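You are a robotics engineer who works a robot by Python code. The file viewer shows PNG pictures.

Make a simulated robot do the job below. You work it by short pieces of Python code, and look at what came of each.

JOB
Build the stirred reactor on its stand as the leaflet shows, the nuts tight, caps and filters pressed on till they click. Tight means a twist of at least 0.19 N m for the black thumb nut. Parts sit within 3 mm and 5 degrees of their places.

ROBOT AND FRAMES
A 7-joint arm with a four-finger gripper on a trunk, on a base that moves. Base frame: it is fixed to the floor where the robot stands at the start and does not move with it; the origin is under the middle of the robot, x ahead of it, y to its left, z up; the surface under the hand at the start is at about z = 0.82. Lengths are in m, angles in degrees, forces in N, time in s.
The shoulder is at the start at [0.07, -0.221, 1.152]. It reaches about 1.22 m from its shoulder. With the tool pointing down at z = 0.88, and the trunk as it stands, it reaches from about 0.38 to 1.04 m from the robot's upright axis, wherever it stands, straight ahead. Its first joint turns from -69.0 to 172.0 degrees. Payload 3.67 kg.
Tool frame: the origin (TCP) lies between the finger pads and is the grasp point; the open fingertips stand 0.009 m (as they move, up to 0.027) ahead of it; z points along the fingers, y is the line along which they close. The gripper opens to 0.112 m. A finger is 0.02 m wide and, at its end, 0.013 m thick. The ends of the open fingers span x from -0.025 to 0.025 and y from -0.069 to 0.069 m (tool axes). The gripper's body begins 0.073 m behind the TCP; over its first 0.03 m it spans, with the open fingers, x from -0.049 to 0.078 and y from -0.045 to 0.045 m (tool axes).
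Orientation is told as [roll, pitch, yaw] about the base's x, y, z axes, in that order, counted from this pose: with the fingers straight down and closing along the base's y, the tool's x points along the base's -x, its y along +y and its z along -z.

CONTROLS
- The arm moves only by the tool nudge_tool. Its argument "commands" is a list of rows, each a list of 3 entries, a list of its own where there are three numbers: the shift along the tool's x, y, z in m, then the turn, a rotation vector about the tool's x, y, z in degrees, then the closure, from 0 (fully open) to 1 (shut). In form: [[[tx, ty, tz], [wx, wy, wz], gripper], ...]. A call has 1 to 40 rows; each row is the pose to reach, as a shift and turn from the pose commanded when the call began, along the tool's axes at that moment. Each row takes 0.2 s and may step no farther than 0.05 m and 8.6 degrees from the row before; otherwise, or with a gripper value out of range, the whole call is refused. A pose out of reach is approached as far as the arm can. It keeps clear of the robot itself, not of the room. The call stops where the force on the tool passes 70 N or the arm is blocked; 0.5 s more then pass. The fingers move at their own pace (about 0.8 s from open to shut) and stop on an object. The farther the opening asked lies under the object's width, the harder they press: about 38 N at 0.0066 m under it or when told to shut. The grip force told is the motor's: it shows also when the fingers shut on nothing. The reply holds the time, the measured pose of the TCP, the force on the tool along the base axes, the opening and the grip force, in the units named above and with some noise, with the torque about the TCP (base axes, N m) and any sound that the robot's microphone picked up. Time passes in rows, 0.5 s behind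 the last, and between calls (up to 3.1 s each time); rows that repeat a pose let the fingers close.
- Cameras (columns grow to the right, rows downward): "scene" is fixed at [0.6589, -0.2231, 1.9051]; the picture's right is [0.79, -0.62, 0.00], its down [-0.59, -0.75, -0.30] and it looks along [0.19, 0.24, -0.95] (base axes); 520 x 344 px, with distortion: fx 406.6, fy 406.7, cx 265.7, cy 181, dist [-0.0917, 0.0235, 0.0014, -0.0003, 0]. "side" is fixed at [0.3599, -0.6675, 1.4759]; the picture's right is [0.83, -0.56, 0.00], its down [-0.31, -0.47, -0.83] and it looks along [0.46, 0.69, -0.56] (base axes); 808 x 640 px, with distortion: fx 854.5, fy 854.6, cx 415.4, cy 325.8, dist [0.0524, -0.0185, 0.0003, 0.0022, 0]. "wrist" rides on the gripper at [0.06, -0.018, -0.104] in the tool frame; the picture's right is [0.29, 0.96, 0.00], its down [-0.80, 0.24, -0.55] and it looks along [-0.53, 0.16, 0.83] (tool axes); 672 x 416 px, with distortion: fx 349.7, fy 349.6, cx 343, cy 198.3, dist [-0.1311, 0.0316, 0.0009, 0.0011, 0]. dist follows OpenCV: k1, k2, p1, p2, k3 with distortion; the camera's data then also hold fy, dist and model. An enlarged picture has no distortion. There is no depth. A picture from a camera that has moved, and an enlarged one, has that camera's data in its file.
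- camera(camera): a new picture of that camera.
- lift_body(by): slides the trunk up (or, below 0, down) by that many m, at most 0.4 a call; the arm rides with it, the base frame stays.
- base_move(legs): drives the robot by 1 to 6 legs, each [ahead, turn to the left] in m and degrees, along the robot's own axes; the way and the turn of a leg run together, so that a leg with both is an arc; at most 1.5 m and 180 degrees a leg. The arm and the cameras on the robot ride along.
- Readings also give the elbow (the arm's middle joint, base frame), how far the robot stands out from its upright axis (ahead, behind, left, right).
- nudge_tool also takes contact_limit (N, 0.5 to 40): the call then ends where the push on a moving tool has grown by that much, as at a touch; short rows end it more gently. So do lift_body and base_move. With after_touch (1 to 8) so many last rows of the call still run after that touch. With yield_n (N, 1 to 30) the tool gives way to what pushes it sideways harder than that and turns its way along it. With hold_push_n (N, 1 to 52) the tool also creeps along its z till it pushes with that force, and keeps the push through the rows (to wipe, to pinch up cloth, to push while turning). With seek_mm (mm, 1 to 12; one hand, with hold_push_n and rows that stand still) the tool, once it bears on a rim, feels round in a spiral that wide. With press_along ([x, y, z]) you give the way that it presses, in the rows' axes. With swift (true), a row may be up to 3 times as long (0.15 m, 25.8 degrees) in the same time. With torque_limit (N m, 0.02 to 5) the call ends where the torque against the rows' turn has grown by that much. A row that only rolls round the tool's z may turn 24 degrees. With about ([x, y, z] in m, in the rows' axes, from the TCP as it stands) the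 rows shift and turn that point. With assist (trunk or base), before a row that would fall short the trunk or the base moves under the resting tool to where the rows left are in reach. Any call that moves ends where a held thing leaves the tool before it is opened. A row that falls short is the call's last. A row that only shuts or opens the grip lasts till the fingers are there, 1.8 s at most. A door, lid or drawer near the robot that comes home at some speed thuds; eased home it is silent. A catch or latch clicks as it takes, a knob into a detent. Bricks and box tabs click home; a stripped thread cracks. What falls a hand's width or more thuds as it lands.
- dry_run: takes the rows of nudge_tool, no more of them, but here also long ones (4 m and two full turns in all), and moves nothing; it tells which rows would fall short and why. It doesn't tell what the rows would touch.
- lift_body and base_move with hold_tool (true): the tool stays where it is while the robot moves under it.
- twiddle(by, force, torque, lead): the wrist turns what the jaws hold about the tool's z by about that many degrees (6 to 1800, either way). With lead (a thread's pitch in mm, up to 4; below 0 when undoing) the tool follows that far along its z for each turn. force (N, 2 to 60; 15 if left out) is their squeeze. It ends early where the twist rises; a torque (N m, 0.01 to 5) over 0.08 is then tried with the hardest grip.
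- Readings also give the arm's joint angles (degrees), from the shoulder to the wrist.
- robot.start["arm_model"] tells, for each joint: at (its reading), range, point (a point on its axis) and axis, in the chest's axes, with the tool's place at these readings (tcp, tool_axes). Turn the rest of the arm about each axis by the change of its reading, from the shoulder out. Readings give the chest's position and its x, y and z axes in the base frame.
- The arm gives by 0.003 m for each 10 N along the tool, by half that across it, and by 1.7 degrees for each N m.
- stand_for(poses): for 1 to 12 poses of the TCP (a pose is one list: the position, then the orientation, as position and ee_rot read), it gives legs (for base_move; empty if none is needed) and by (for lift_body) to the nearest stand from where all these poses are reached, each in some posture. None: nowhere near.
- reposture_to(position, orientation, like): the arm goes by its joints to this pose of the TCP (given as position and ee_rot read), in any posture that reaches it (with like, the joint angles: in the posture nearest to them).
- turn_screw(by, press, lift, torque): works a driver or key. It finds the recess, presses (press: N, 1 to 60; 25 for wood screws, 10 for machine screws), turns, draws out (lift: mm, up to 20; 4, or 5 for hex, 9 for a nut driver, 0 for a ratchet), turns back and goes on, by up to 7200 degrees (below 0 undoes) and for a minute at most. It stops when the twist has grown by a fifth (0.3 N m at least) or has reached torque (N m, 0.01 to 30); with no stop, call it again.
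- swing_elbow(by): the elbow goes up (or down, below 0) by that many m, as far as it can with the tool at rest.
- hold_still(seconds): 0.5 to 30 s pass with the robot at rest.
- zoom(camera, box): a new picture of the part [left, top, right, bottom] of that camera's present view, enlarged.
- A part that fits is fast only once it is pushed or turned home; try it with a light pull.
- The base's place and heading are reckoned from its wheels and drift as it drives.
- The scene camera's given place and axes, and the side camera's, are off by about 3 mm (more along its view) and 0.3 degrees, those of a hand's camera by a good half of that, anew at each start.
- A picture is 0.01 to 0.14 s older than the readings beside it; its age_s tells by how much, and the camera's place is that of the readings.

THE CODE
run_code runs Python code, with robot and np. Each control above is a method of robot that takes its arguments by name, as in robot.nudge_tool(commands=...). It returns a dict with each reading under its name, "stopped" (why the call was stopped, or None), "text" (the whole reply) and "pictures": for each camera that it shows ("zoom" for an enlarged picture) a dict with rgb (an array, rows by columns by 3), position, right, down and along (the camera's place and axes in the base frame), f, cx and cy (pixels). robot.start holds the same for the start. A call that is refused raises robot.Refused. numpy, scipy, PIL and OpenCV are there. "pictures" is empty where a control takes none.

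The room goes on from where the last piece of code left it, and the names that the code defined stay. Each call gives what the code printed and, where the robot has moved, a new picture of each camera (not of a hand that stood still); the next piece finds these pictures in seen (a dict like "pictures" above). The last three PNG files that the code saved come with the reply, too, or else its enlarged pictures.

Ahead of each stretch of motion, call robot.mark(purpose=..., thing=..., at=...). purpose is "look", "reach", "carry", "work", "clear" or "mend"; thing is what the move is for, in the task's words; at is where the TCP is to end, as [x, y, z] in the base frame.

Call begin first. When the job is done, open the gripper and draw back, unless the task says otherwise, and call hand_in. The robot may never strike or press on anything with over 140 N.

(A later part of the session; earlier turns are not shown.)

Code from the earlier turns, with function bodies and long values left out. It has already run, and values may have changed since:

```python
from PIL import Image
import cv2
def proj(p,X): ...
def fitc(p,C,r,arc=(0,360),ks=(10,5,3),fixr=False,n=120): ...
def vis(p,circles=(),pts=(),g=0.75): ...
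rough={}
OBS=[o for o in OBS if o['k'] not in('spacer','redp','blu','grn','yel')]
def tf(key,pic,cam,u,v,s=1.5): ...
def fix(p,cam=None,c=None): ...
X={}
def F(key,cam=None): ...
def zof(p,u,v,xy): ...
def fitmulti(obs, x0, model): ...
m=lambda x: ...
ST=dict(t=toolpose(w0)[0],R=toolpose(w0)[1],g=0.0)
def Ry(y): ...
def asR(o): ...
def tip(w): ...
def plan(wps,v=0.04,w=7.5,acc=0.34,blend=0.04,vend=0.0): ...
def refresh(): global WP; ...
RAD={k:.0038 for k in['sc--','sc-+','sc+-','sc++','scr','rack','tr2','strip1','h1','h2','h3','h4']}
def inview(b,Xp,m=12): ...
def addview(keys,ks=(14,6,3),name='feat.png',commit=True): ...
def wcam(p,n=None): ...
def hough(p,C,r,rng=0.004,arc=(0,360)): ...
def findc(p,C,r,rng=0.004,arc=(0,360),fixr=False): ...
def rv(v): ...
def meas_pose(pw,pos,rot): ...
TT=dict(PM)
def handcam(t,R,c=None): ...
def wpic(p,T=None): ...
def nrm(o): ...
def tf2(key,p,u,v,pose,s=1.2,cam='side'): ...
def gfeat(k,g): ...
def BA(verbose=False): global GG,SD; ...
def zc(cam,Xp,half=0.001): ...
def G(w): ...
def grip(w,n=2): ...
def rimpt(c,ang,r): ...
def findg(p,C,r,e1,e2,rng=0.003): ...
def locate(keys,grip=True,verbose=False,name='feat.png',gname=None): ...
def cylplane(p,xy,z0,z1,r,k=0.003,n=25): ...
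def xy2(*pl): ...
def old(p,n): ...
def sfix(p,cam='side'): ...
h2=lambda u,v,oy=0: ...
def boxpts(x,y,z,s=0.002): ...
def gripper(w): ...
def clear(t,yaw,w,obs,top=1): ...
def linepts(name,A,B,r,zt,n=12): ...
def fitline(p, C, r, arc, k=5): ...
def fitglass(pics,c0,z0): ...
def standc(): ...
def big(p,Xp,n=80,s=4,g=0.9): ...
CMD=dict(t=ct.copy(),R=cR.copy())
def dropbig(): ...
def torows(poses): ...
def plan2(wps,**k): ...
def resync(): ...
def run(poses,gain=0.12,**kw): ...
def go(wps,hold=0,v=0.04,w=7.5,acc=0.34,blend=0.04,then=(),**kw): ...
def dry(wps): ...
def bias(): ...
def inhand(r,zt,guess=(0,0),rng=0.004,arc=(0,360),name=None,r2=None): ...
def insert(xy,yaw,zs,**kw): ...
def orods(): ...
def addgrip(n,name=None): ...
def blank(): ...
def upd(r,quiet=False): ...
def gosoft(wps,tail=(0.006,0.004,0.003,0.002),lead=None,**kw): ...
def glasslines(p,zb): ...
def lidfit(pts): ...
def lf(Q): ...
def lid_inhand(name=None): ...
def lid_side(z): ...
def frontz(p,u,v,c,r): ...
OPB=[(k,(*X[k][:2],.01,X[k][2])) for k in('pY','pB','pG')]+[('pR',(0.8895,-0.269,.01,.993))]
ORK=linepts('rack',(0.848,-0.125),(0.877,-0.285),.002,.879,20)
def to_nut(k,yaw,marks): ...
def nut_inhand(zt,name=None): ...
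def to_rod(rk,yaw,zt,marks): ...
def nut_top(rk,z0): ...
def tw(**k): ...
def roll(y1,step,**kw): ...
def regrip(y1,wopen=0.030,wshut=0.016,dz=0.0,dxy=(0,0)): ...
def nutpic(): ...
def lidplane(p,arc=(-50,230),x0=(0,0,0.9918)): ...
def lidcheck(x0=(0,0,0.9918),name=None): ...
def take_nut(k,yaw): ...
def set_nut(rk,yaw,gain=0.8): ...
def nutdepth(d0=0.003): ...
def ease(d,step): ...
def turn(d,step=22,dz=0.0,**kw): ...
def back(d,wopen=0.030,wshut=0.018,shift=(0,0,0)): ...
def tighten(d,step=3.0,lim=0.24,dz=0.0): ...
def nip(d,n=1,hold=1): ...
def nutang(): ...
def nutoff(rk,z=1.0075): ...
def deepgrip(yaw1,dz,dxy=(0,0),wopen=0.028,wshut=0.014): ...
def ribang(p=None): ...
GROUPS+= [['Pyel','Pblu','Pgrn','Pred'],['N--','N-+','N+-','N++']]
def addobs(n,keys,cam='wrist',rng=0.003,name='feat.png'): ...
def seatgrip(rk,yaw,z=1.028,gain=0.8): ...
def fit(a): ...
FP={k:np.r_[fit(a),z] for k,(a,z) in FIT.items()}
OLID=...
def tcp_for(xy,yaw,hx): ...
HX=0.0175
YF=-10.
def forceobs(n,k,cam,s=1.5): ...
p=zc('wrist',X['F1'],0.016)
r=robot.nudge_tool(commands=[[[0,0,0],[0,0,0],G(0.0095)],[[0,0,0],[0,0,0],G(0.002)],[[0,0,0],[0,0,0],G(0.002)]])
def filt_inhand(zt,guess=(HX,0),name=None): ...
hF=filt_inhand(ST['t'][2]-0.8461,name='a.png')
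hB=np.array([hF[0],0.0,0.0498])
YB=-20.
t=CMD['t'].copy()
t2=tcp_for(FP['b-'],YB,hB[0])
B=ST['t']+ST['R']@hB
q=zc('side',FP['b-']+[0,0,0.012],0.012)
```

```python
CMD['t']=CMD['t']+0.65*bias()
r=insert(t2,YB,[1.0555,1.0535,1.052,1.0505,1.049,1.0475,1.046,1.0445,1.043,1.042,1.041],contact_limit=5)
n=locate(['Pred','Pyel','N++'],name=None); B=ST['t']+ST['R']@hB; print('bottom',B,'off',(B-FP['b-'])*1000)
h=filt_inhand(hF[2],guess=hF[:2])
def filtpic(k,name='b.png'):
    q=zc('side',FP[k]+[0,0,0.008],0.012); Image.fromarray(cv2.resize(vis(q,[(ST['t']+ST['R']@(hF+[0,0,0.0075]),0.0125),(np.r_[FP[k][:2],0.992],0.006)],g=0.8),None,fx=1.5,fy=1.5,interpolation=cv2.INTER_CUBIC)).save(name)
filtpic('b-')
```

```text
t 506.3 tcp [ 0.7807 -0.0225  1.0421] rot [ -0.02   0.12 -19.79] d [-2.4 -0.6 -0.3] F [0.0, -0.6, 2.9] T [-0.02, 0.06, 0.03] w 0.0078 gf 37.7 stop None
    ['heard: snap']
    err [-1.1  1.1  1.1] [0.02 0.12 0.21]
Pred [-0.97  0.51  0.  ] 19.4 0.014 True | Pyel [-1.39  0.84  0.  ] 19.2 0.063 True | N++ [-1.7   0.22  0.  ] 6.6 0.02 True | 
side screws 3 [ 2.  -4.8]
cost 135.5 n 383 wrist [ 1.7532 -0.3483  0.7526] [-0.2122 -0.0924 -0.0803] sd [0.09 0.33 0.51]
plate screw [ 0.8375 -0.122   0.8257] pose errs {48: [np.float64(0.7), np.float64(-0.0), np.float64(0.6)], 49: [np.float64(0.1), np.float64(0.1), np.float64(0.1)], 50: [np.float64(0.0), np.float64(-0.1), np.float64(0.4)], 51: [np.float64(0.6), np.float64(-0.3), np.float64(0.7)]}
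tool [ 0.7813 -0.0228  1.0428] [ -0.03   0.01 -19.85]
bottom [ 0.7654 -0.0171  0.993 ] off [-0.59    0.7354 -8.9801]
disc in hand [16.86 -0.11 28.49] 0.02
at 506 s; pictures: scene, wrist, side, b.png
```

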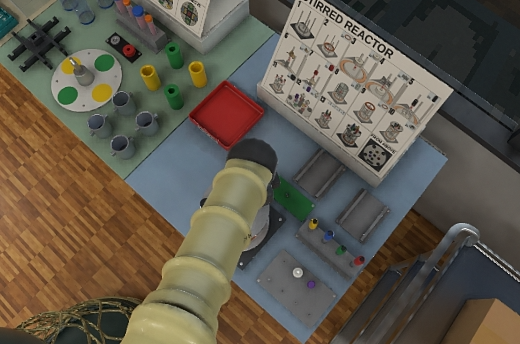

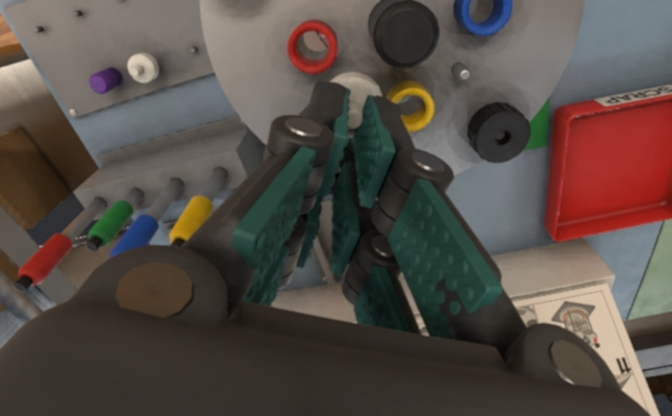

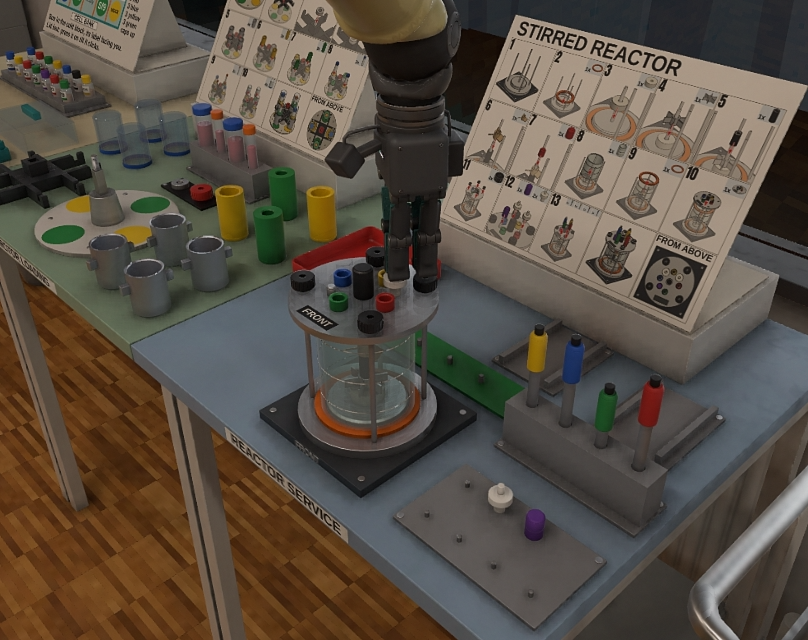

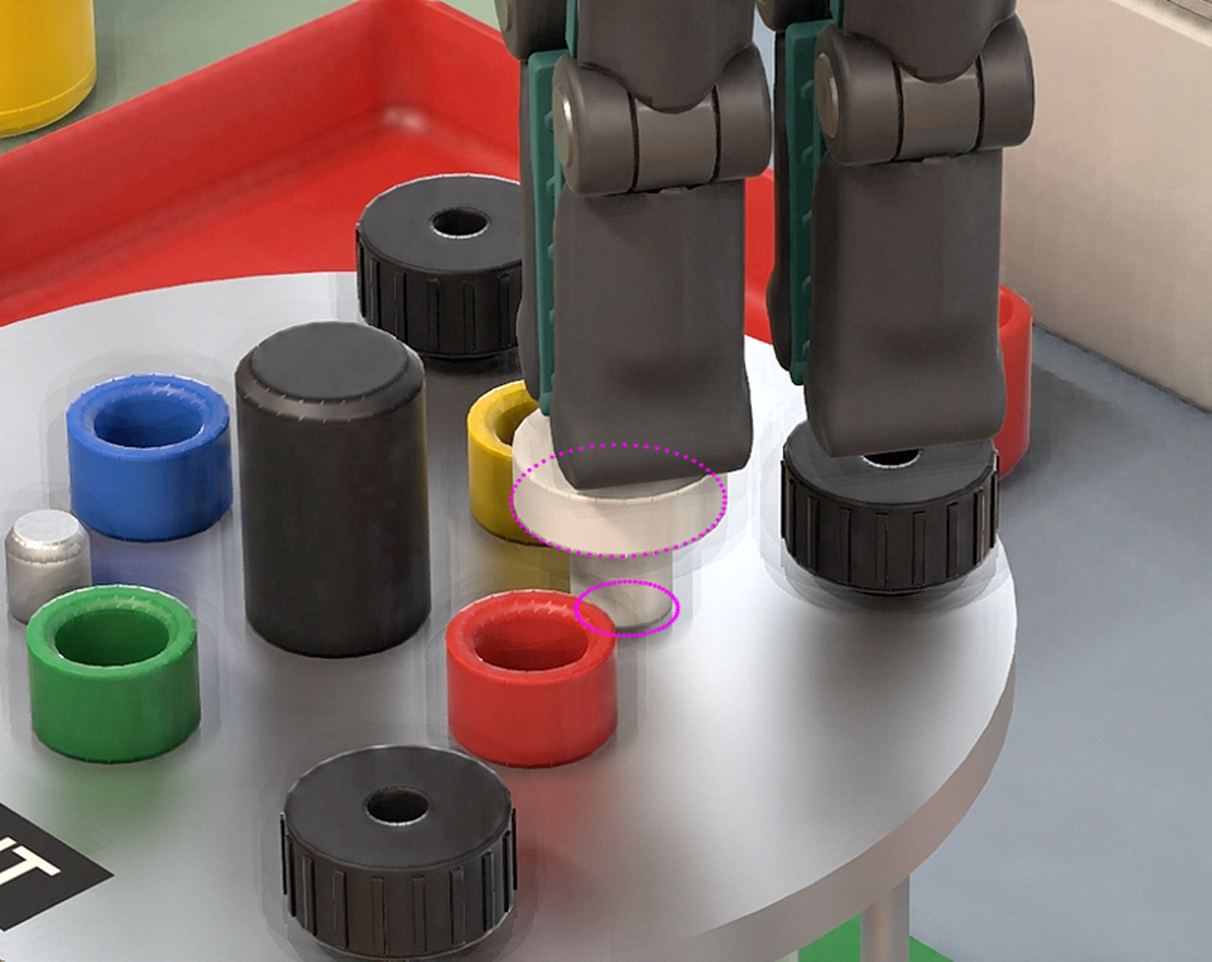

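```python
robot.mark(purpose='work',thing='white filter',at=[*t2,1.042])
xy=CMD['t'][:2].copy(); z0=CMD['t'][2]; print(z0)
r=insert(xy,YB,[z0-0.0008,z0-0.0016,z0-0.0016],gain=0); print(r['text'].split('ft_torque')[0][-90:])
r=insert(xy,YB,[z0+0.001,z0+0.0026,z0+0.0026,z0+0.0026],gain=0)
h=filt_inhand(hF[2],guess=hF[:2]); filtpic('b-')
```

```text
1.0411287284111383
t 506.9 tcp [ 0.7818 -0.0245  1.0414] rot [  0.09   0.14 -19.8 ] d [ 0.6 -0.1 -0.6] F [-0.5, 0.6, 5.4] T [0.01, 0.11, 0.01] w 0.0078 gf 37.4 stop None
tion: [0.7815, -0.0244, 1.0417]
ee_rot: [0.1, 0.2, -19.8]
contact_force: [-0.5, 0.6, 5.4]

t 507.8 tcp [ 0.7819 -0.0237  1.0414] rot [ -0.18   0.18 -19.78] d [ 0.7  1.1 -0.5] F [-2.1, -1.7, -4.2] T [-0.06, 0.06, 0.07] w 0.0078 gf 37.3 stop None
    ['mean force: [-2.21, -0.93, -3.68]']
disc in hand [16.88 -0.12 28.49] 0.019
at 508 s; pictures: scene, wrist, side, b.png
```

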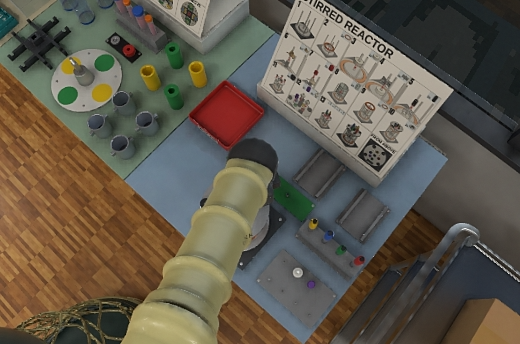

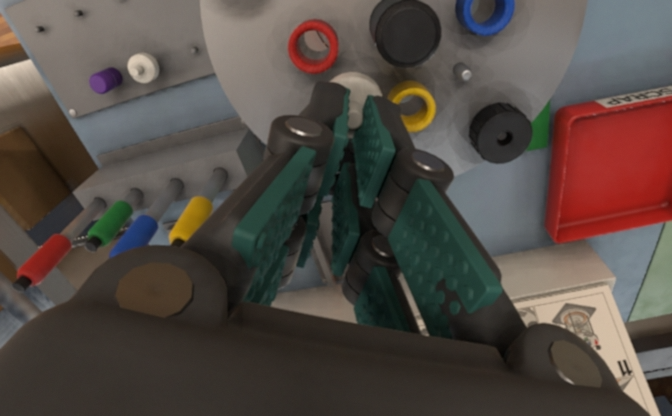

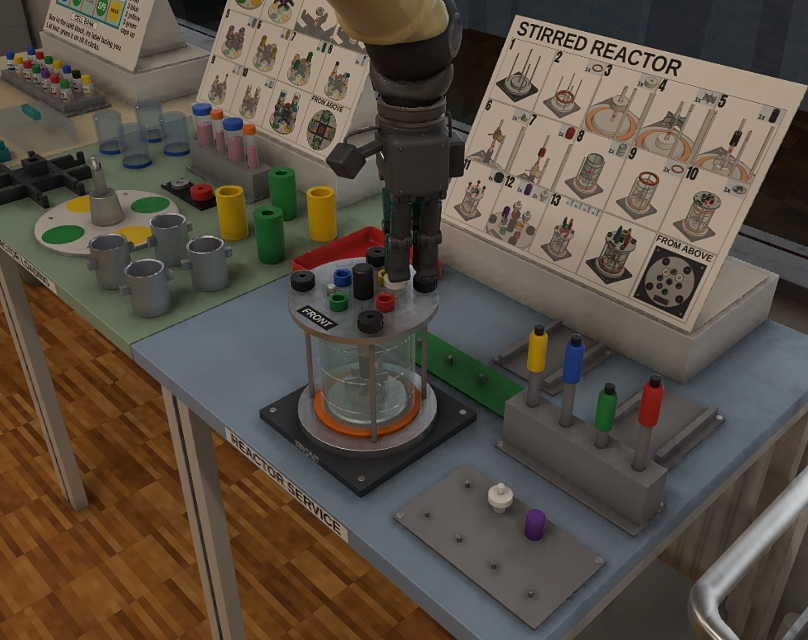

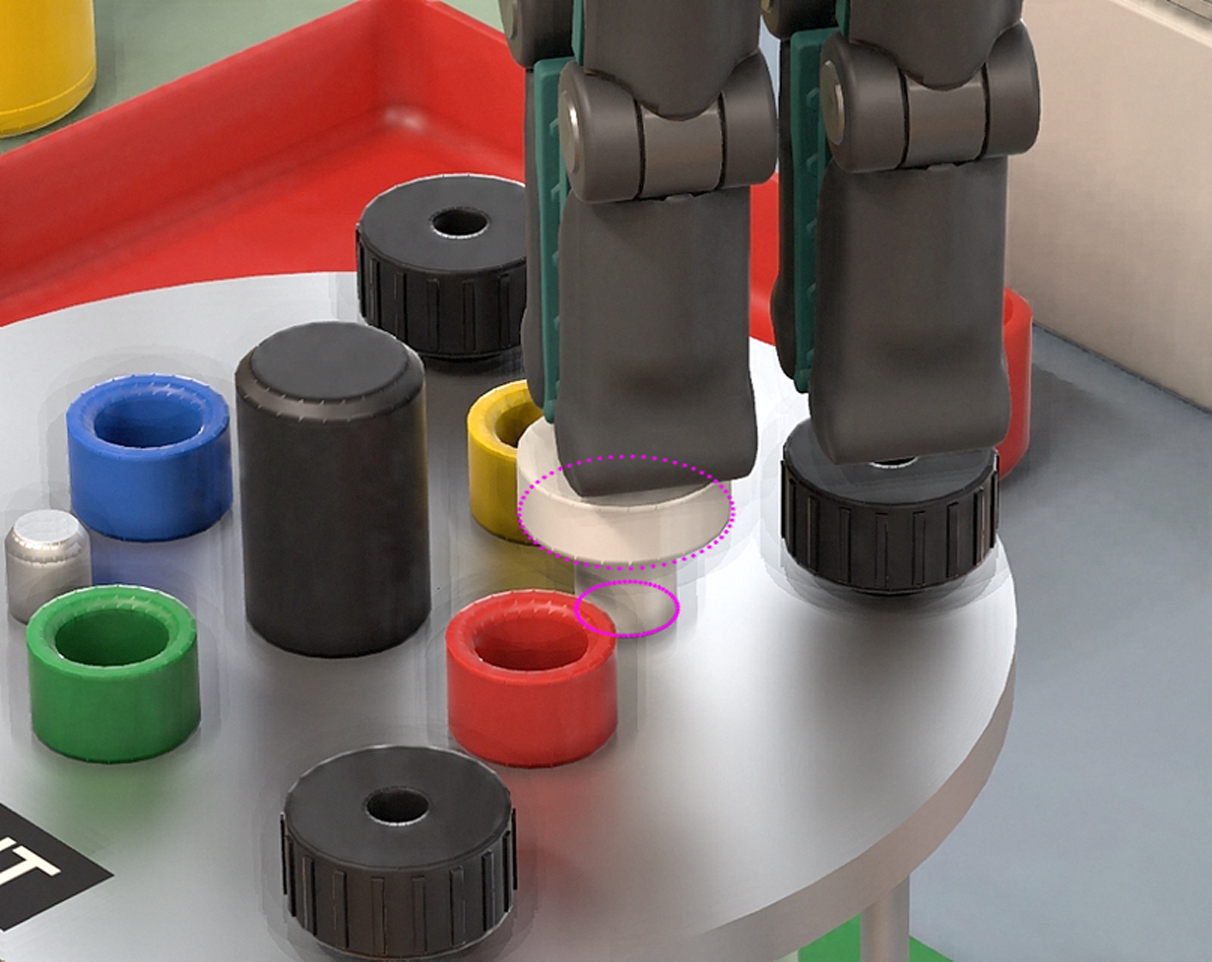

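```python
robot.mark(purpose='clear',thing='white filter',at=[*CMD['t'][:2],1.07])
grip(0.018,1)
YF=25.; t2=tcp_for(X['F2'],YF,HX); t=CMD['t'].copy()
robot.mark(purpose='reach',thing='white filter',at=[*t2,0.874])
gosoft([([t[0],t[1],1.078],-18,None),([*t2,1.06],YF-8,None),([*t2,0.96],YF,None),([*t2,0.891],YF,None)],acc=0.25,blend=0.035)
n=locate(['F2','PU','scr'],name='a.png'); print('bias',bias()*1000,'filter in tool',ST['R'].T@(X['F2']-ST['t'])*1000)
```

```text
t 508.8 tcp [ 0.7821 -0.0239  1.0416] rot [ -0.1    0.21 -19.76] d [ 0.6  1.1 -0.5] F [-0.5, -0.5, -0.2] T [-0.01, -0.01, -0.01] w 0.0173 gf 0.0 stop None
    ['mean force: [0.3, 0.13, -0.14]']
t 512.5 tcp [ 0.7904 -0.1903  0.8904] rot [-0.07 -0.03 25.14] d [-1.1 -0.5 -0.1] F [0.6, -0.3, -0.1] T [-0.02, 0.02, 0.0] w 0.0173 gf 0.0 stop None
    err [-0.1  0.7 -0.6] [-0.05 -0.06  0.14]
F2 [-0.44 -0.38  0.  ] 25.0 0.028 True | PU [ 0.07 -0.79  0.  ] 16.9 0.062 True | scr [-0.15 -0.3   0.  ] 7.5 0.037 True | 
side screws 3 [ 0.8 -3.5]
cost 138.2 n 389 wrist [ 1.7544 -0.3477  0.7442] [-0.211  -0.0928 -0.0813] sd [0.09 0.33 0.51]
plate screw [ 0.8375 -0.122   0.8257] pose errs {49: [np.float64(-0.0), np.float64(0.0), np.float64(0.2)], 50: [np.float64(0.0), np.float64(-0.1), np.float64(0.4)], 51: [np.float64(0.6), np.float64(-0.3), np.float64(0.7)], 52: [np.float64(0.3), np.float64(0.2), np.float64(0.3)]}
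tool [ 0.7907 -0.1901  0.8906] [-0.08 -0.02 25.15]
bias [ 0.2008  0.8545 -0.2825] filter in tool [18.2275 -0.7106 44.3887]
at 512 s; pictures: scene, wrist, side, a.png
```

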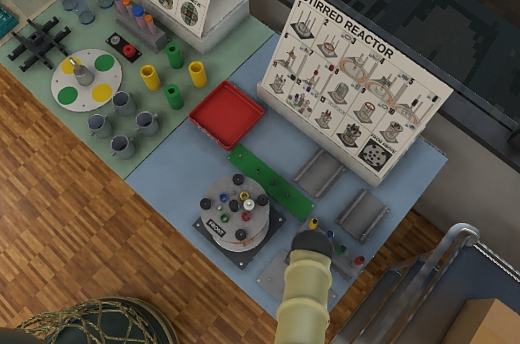

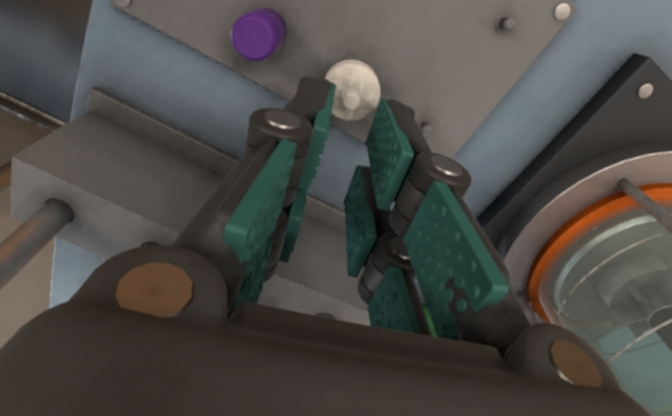

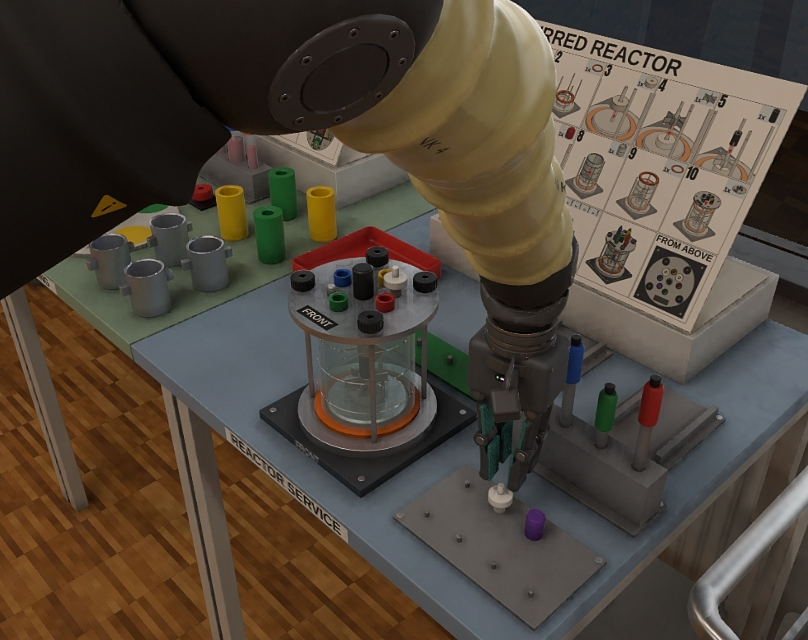

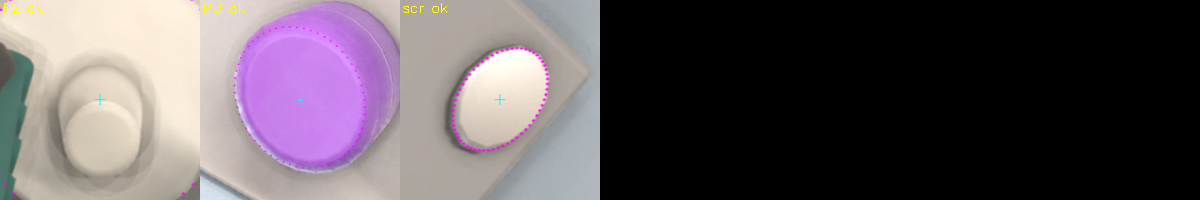

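```python
CMD['t']=CMD['t']+0.7*bias(); t2=tcp_for(X['F2'],YF,HX)
go([([*t2,0.8748],YF,None)],v=0.006,acc=0.6,then=[G(0.0095),G(0.002),G(0.002)])
n=locate(['PU','scr'],name=None); print('by map',ST['R'].T@(X['F2']-ST['t'])*1000)
hF=filt_inhand(ST['t'][2]-X['F2'][2],name='a.png'); hB=np.array([hF[0],0,ST['t'][2]-0.8248]); print(hB)
q=zc('side',X['F2']+[0,0,0.005],0.012); Image.fromarray(vis(q,[(X['F2'],0.0125),(np.r_[X['F2'][:2],0.8248],0.006)],g=0.8)).save('b.png')
```

```text
t 514.6 tcp [ 0.7897 -0.1907  0.8748] rot [-0.08  0.05 25.  ] d [ 0.2  0.4 -1.4] F [0.1, 0.1, 0.9] T [0.02, 0.05, 0.0] w 0.0075 gf 33.5 stop None
    ['mean force: [-0.11, 0.29, 1.27]']
    err [-0.7  0.4  0. ] [-0.09  0.01  0.  ]
PU [0.02 0.11 0.  ] 16.9 0.064 True | scr [0.12 0.77 0.  ] 7.5 0.033 True | 
side screws 4 [4.1 1.1]
cost 141.7 n 395 wrist [ 1.7525 -0.3497  0.7441] [-0.2103 -0.0918 -0.084 ] sd [0.09 0.33 0.51]
plate screw [ 0.8375 -0.1219  0.8257] pose errs {50: [np.float64(-0.0), np.float64(-0.1), np.float64(0.4)], 51: [np.float64(0.6), np.float64(-0.3), np.float64(0.7)], 52: [np.float64(0.3), np.float64(0.3), np.float64(0.3)], 53: [np.float64(0.1), np.float64(-0.7), np.float64(0.2)]}
tool [ 0.7897 -0.1914  0.875 ] [-0.07  0.08 25.04]
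by map [16.8313 -0.0237 28.6364]
disc in hand [16.93 -0.06 28.61] 0.021
[0.0169 0.     0.0502]
at 515 s; pictures: scene, wrist, side, a.png, b.png
```

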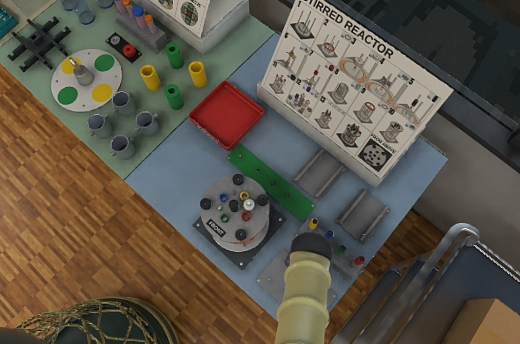

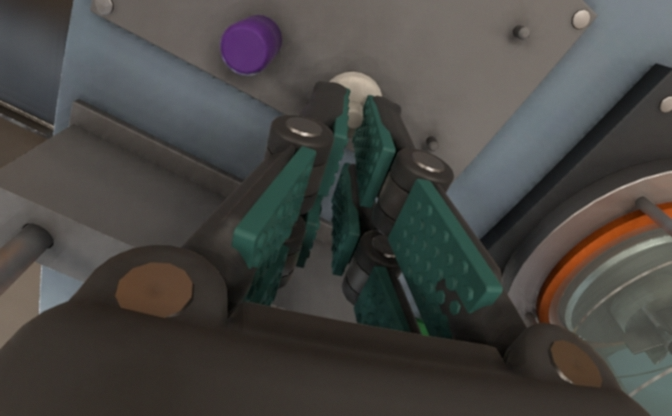

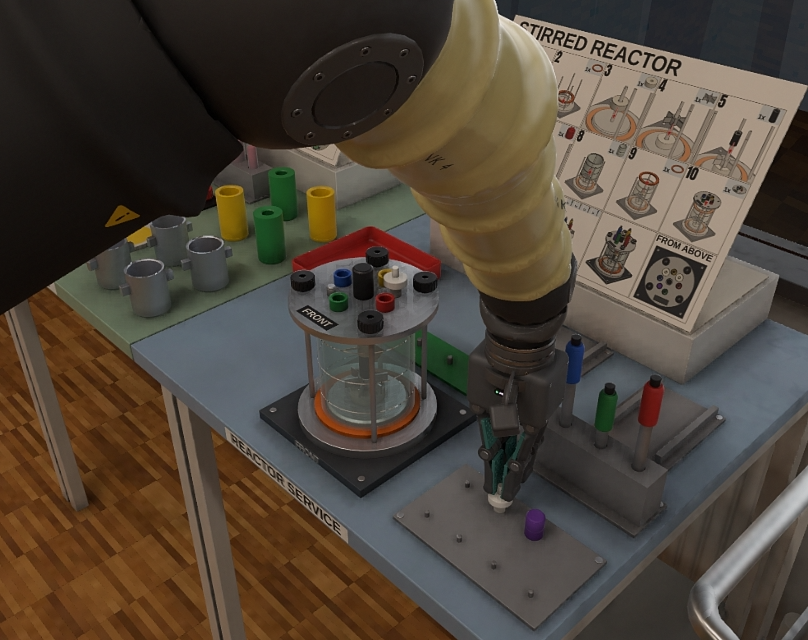

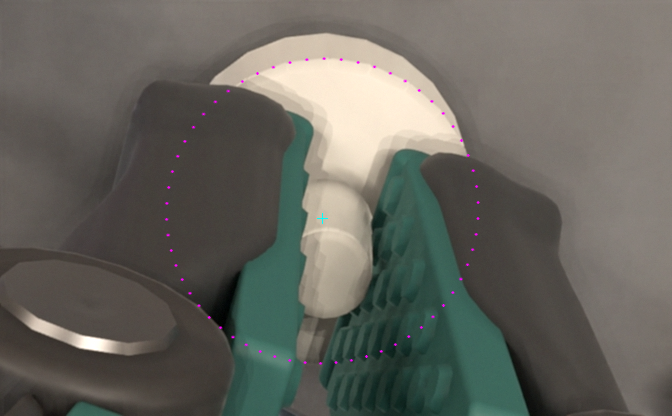

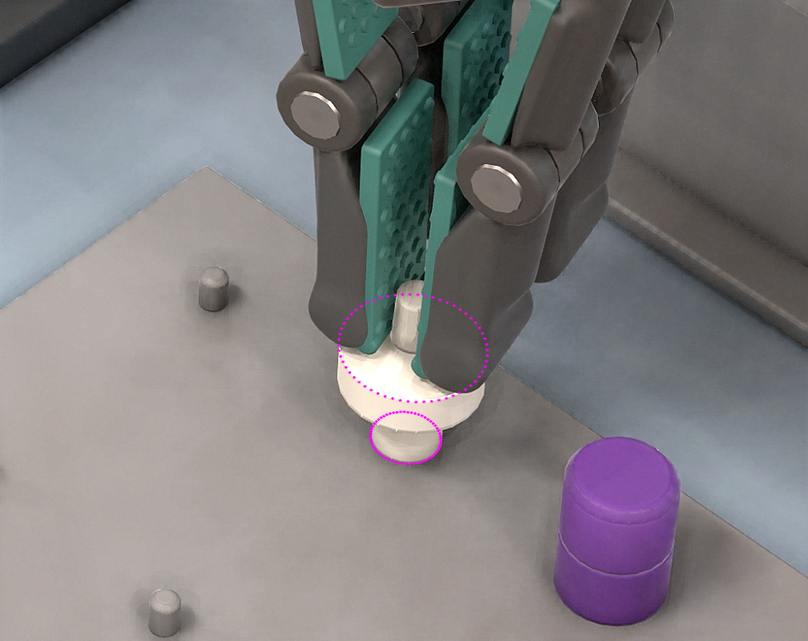

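```python
YB=35.; t=CMD['t'].copy(); t2=tcp_for(FP['b+'],YB,hB[0])
robot.mark(purpose='carry',thing='white filter',at=[*t2,1.042])
gosoft([([t[0],t[1],0.93],YF,None),([t[0],t[1],1.098],YF+3,None),([*t2,1.098],YB,None),([*t2,1.0578],YB,None)],acc=0.22,blend=0.025)
n=locate(['Pyel','Pblu','N+-','N-+'],name='c.png'); print('bias',bias()*1000)
h=filt_inhand(hF[2],guess=hF[:2],name='a.png')
B=ST['t']+ST['R']@hB; print('off',(B-FP['b+'])*1000)
q=zc('side',FP['b+']+[0,0,0.012],0.012); Image.fromarray(cv2.resize(vis(q,[(ST['t']+ST['R']@hF,0.0125),(ST['t']+ST['R']@(hF+[0,0,0.0075]),0.0125),(B,0.006),(FP['b+']+[0,0,0.0005],0.0016)],g=0.8),None,fx=1.5,fy=1.5,interpolation=cv2.INTER_CUBIC)).save('b.png')
```

```text
t 518.8 tcp [0.7697 0.0389 1.0573] rot [-0.04 -0.03 35.09] d [-0.9 -1.5 -1.5] F [0.2, -0.7, -0.8] T [-0.02, 0.0, 0.02] w 0.0075 gf 33.7 stop None
    err [-1.5 -0.2 -0.5] [-0.01 -0.04  0.09]
Pyel [-0.76  0.44  0.  ] 19.4 0.013 True | Pblu [-0.84  0.46  0.  ] 19.4 0.021 True | N+- [-0.92  1.08  0.  ] 6.7 0.02 True | N-+ [-0.44  0.31  0.  ] 6.7 0.033 True | 
side screws 0 [ 6.2 -5.8]
cost 144.9 n 399 wrist [ 1.749 -0.352  0.733] [-0.2104 -0.0914 -0.088 ] sd [0.09 0.33 0.51]
plate screw [ 0.8375 -0.1219  0.8257] pose errs {51: [np.float64(0.5), np.float64(-0.3), np.float64(0.7)], 52: [np.float64(0.3), np.float64(0.3), np.float64(0.3)], 53: [np.float64(0.0), np.float64(-0.7), np.float64(0.2)], 54: [np.float64(0.5), np.float64(-0.5), np.float64(0.5)]}
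tool [0.7702 0.0384 1.0577] [-0.04 -0.03 35.08]
bias [-0.7467 -0.7392  0.0019]
disc in hand [16.92 -0.1  28.61] 0.025
off [-0.8685 -0.805   5.5625]
at 519 s; pictures: scene, wrist, side, c.png, a.png, b.png
```

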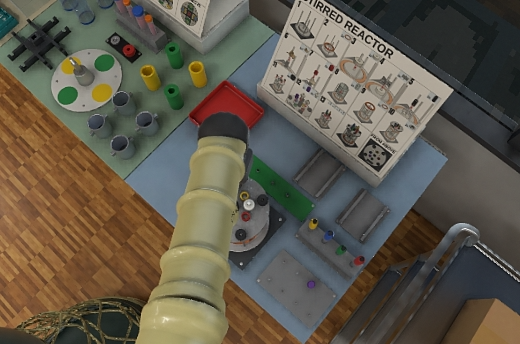

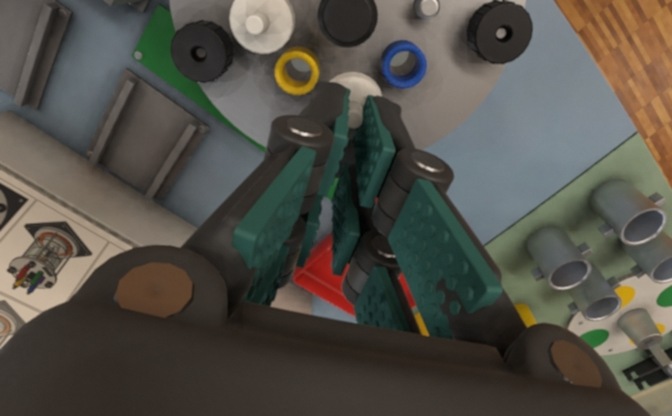

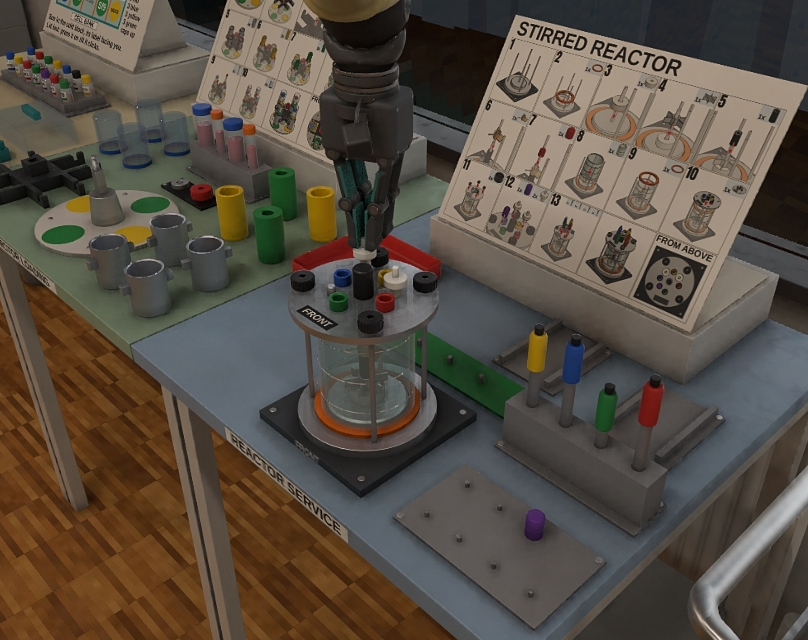

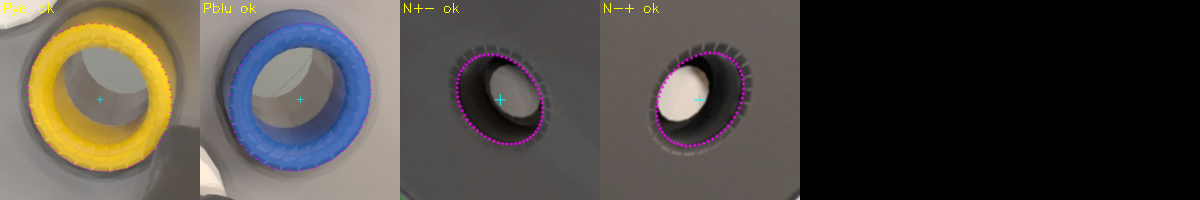

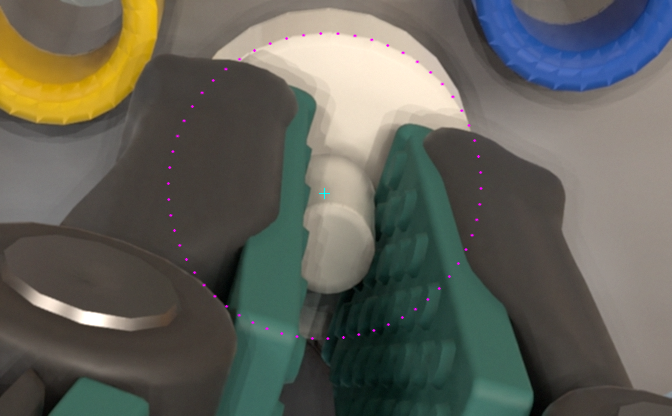

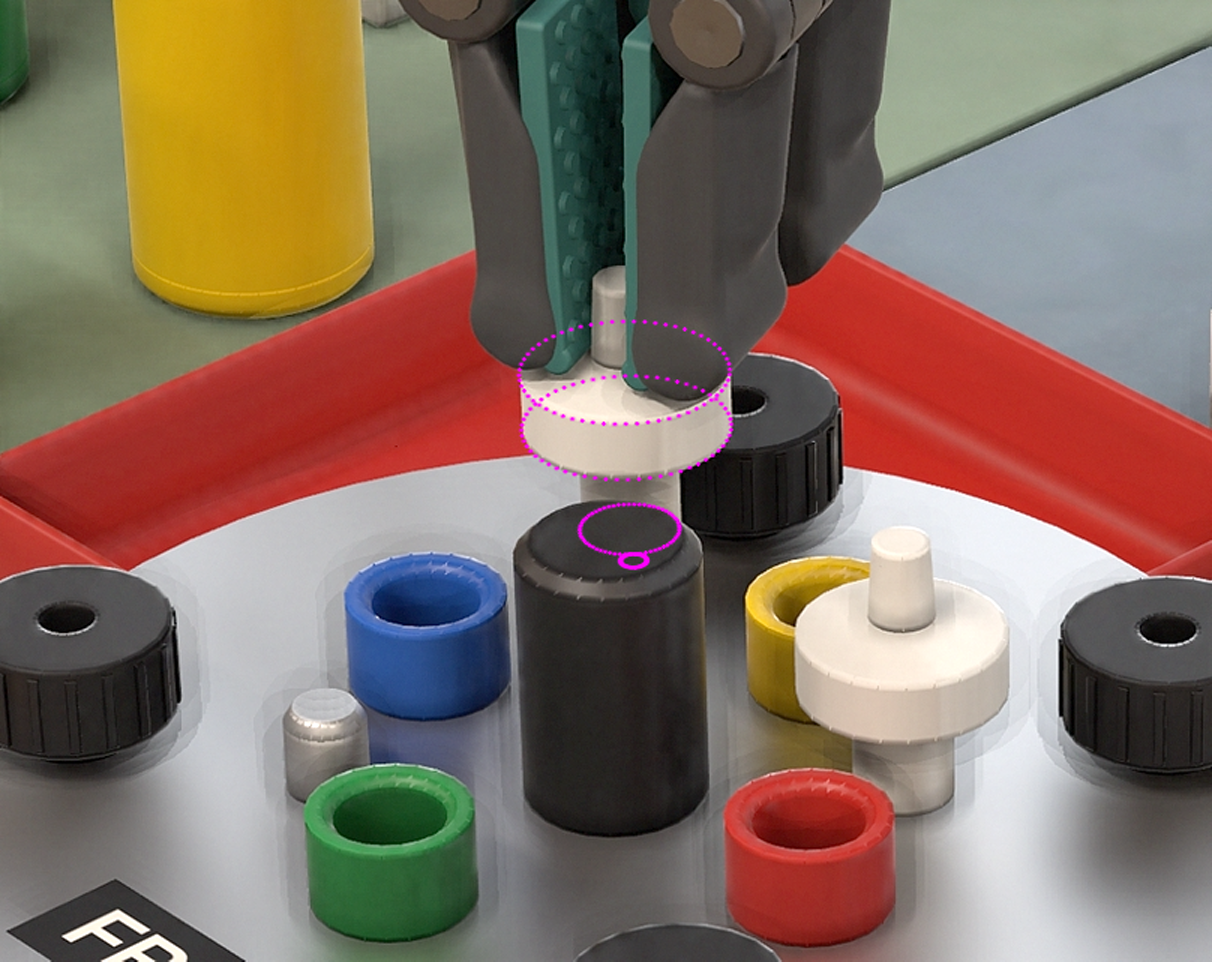

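```python
CMD['t']=CMD['t']+0.65*bias()
r=insert(t2,YB,[1.056,1.054,1.0525,1.051,1.0495,1.048,1.0465,1.045,1.0435,1.0422,1.041,1.040],contact_limit=8,gain=0)
n=locate(['Pyel','Pblu','N+-','N-+'],name=None); B=ST['t']+ST['R']@hB; print('bottom',B,'off',(B-FP['b+'])*1000)
h=filt_inhand(hF[2],guess=hF[:2]); filtpic('b+')
```

```text
t 521.6 tcp [0.7705 0.0391 1.0417] rot [ 0.02  0.09 35.06] d [-0.4 -0.6 -0.4] F [-1.8, -0.4, 3.0] T [0.0, 0.09, -0.04] w 0.0075 gf 32.9 stop None
    ['heard: snap']
Pyel [-1.01 -0.43  0.  ] 19.4 0.017 True | Pblu [-1.07 -0.36  0.  ] 19.4 0.016 True | N+- [-1.07 -0.12  0.  ] 6.7 0.013 True | N-+ [-0.78 -0.38  0.  ] 6.7 0.029 True | 
side screws 3 [ 4.3 -4.4]
cost 147.5 n 406 wrist [ 1.7392 -0.3547  0.7359] [-0.212  -0.0892 -0.0914] sd [0.08 0.33 0.51]
plate screw [ 0.8374 -0.1219  0.8257] pose errs {52: [np.float64(0.2), np.float64(0.3), np.float64(0.3)], 53: [np.float64(0.0), np.float64(-0.6), np.float64(0.2)], 54: [np.float64(0.5), np.float64(-0.6), np.float64(0.5)], 55: [np.float64(0.9), np.float64(0.2), np.float64(0.5)]}
tool [0.7714 0.0392 1.0422] [ 0.02  0.09 35.05]
bottom [0.7574 0.0295 0.9921] off [ 0.1502  0.0307 -9.9165]
disc in hand [16.93 -0.04 28.61] 0.016
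at 522 s; pictures: scene, wrist, side, b.png
```

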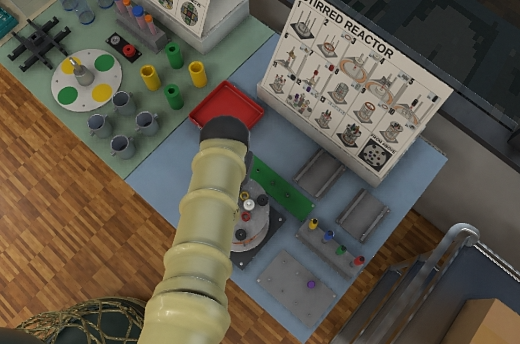

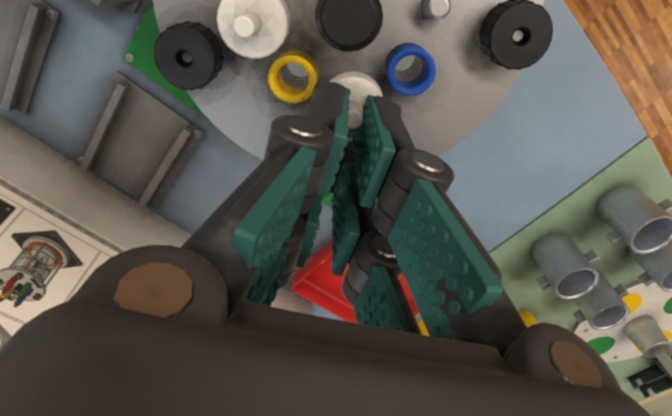

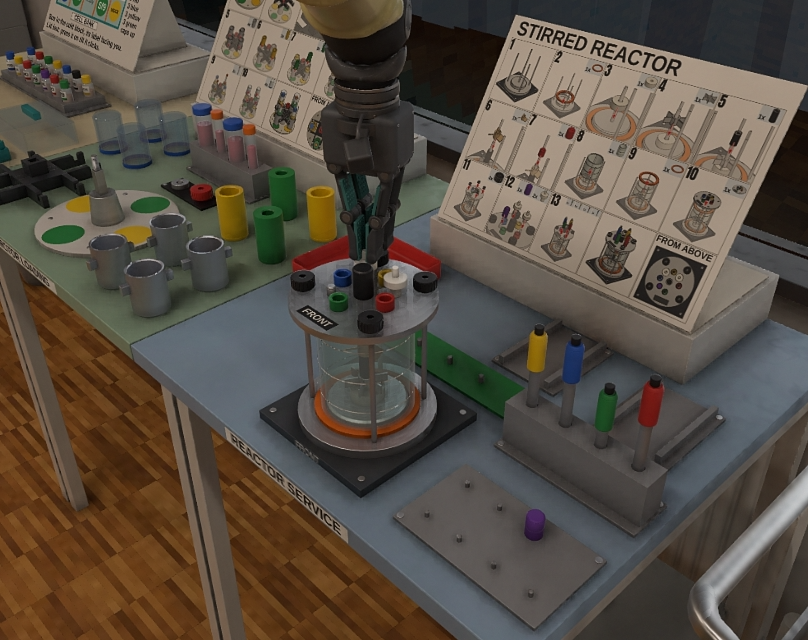

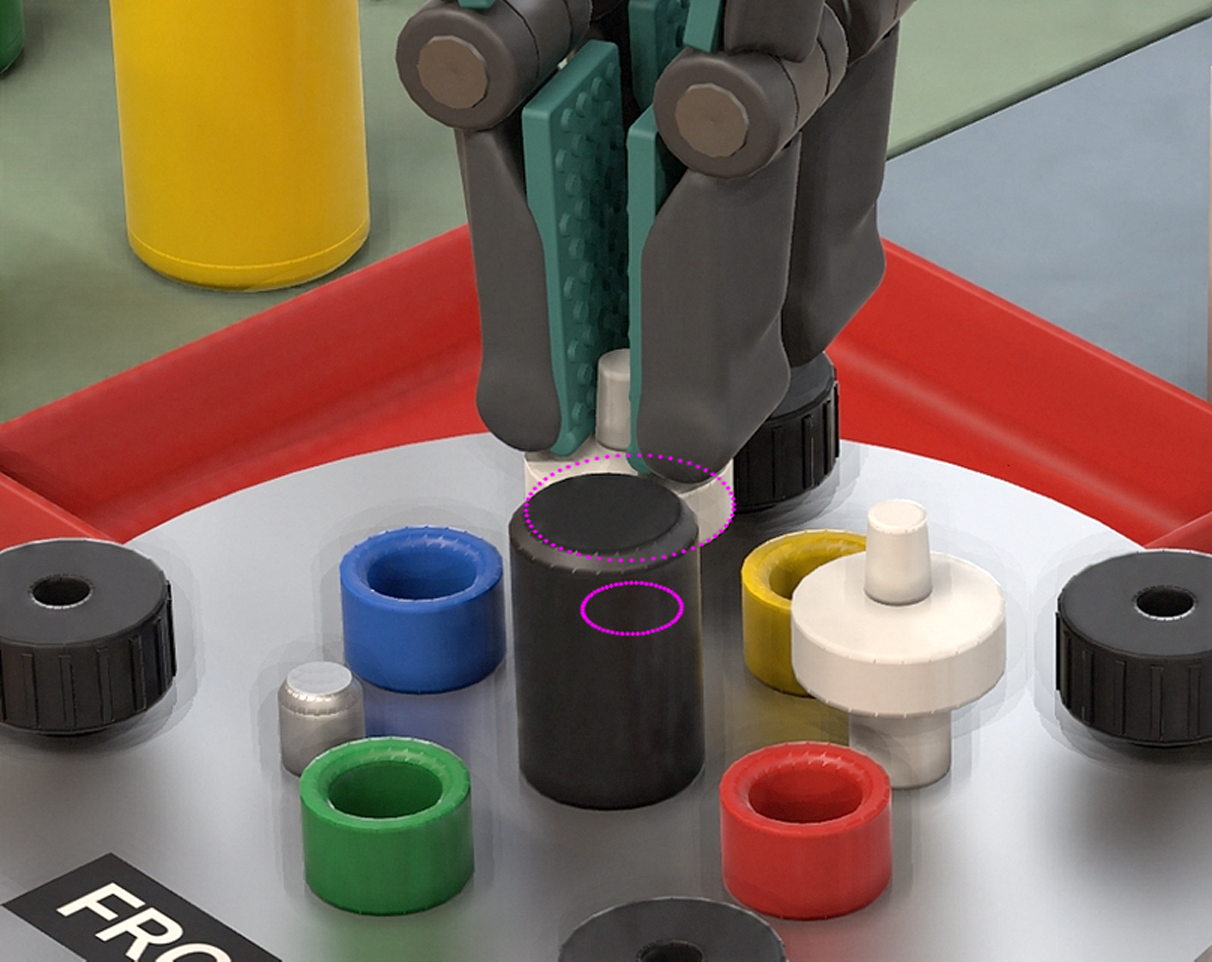

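```python
robot.mark(purpose='work',thing='white filter',at=[*t2,1.042])
xy=CMD['t'][:2].copy(); z0=CMD['t'][2]
r=insert(xy,YB,[z0+0.002,z0+0.0037,z0+0.0037,z0+0.0037],gain=0)
n=locate(['Pyel','Pblu','N+-','N-+'],name=None); B=ST['t']+ST['R']@hB; print('bottom',B)
h=filt_inhand(hF[2],guess=hF[:2])
OFL=[('F-',(*FP['b-'][:2],0.0125,1.0145)),('F-t',(*FP['b-'][:2],0.004,1.0255)),('F+',(*FP['b+'][:2],0.0125,1.0145)),('F+t',(*FP['b+'][:2],0.004,1.0255))]
for yy in(105,115,125): print(yy,clear(np.r_[tcp_for(FP['nip'],yy,0.016),1.0367],yy,0.0195,OLID+OFL,3),clear(np.r_[tcp_for(FP['nip'],yy,0.016),1.0367],yy,0.026,OLID+OFL,3))
for yy in(100,110): print(yy,[min(clear(np.r_[tcp_for(X['PU'],yy,0.016),z],yy,0.028,ob)[0] for z in(0.8695,0.89,0.92,0.95,0.98,1.0,1.02)) for ob in(OPB,ORK)])
blank()
```

```text
t 522.8 tcp [0.7711 0.0386 1.0455] rot [-0.02 -0.01 35.04] d [-0.1  0.4  0. ] F [-0.4, 0.6, 0.4] T [0.02, 0.05, 0.0] w 0.0075 gf 33.3 stop None
    ['mean force: [-1.17, 0.43, -2.08]', 'heard: pop']
    err [-0.1 -0.6  1.8] [-0.01 -0.02  0.04]
Pyel [-0.35 -0.5   0.  ] 19.5 0.019 True | Pblu [-0.56 -0.36  0.  ] 19.5 0.016 True | N+- [-0.35 -0.33  0.  ] 6.7 0.018 True | N-+ [-0.41 -0.33  0.  ] 6.7 0.029 True | 
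side screws 3 [ 0. -1.]
cost 148.6 n 413 wrist [ 1.7328 -0.3566  0.7464] [-0.2126 -0.088  -0.092 ] sd [0.08 0.33 0.51]
plate screw [ 0.8374 -0.1219  0.8257] pose errs {53: [np.float64(0.0), np.float64(-0.6), np.float64(0.2)], 54: [np.float64(0.4), np.float64(-0.6), np.float64(0.5)], 55: [np.float64(0.8), np.float64(0.1), np.float64(0.5)], 56: [np.float64(0.3), np.float64(0.3), np.float64(-0.0)]}
tool [0.7714 0.0389 1.0455] [-0.04 -0.02 35.04]
bottom [0.7575 0.0292 0.9953]
disc in hand [16.96 -0.05 28.61] 0.018
105 [(np.float64(2.4), 'N-+'), (np.float64(5.9), 'knob'), (np.float64(6.2), 'blu')] [(np.float64(2.1), 'N-+'), (np.float64(5.9), 'blu'), (np.float64(5.9), 'knob')]
115 [(np.float64(2.4), 'N-+'), (np.float64(6.2), 'blu'), (np.float64(6.4), 'grn')] [(np.float64(2.1), 'N-+'), (np.float64(5.9), 'blu'), (np.float64(6.2), 'grn')]
125 [(np.float64(2.4), 'N-+'), (np.float64(6.2), 'blu'), (np.float64(6.2), 'grn')] [(np.float64(2.1), 'N-+'), (np.float64(5.9), 'blu'), (np.float64(5.9), 'grn')]
100 [(np.float64(47.1), 'pB'), (np.float64(48.0), 'rack')]
110 [(np.float64(43.4), 'pR'), (np.float64(47.0), 'rack')]
at 523 s; pictures: scene, wrist, side, none.png
```

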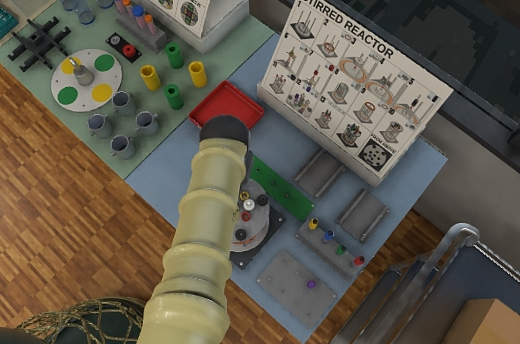

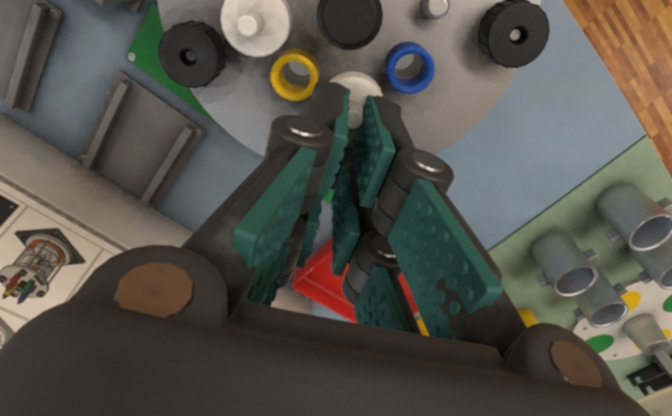

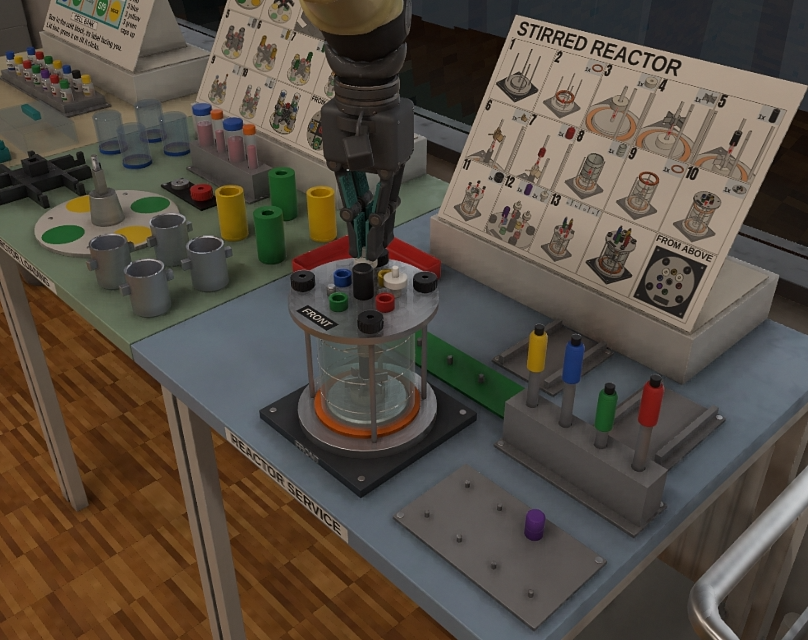

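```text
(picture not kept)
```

```python
robot.mark(purpose='mend',thing='white filter',at=[*t2,1.042])
CMD['t']=CMD['t']+np.array([0.5,0.5,1.0])*bias()
r=insert(t2,YB,[1.049,1.0525,1.055,1.055,1.0535,1.0515,1.0495,1.0475,1.0455,1.0438,1.0422,1.041,1.040],contact_limit=8,gain=0)
n=locate(['Pyel','Pblu','N+-','N-+'],name=None); B=ST['t']+ST['R']@hB; print('bottom',B,'off',(B-FP['b+'])*1000,'cmd',CMD['t'])
h=filt_inhand(hF[2],guess=hF[:2]); filtpic('b+')
```

```text
t 525.7 tcp [0.7707 0.0397 1.0424] rot [-0.01 -0.04 35.12] d [-0.4 -1.5 -0.1] F [-1.0, -0.6, 7.5] T [-0.06, 0.06, -0.01] w 0.0075 gf 33.1 stop None
    ['heard: snap']
Pyel [-0.13  0.48  0.  ] 19.5 0.018 True | Pblu [-0.36  0.6   0.  ] 19.5 0.018 True | N+- [-0.05  0.53  0.  ] 6.7 0.017 True | N-+ [-0.37  0.61  0.  ] 6.7 0.029 True | 
side screws 4 [3.1 2.5]
cost 150.2 n 421 wrist [ 1.7259 -0.3588  0.733 ] [-0.2131 -0.0859 -0.0953] sd [0.08 0.33 0.51]
plate screw [ 0.8374 -0.1219  0.8257] pose errs {54: [np.float64(0.4), np.float64(-0.6), np.float64(0.6)], 55: [np.float64(0.8), np.float64(0.1), np.float64(0.5)], 56: [np.float64(0.3), np.float64(0.4), np.float64(-0.0)], 57: [np.float64(0.3), np.float64(-0.5), np.float64(-0.3)]}
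tool [0.771  0.0392 1.0421] [-0.01 -0.04 35.1 ]
bottom [0.7571 0.0295 0.992 ] off [ -0.1289   0.0771 -10.0399] cmd [0.7711 0.0392 1.04  ]
disc in hand [16.95 -0.07 28.61] 0.02
at 526 s; pictures: scene, wrist, side, b.png
```

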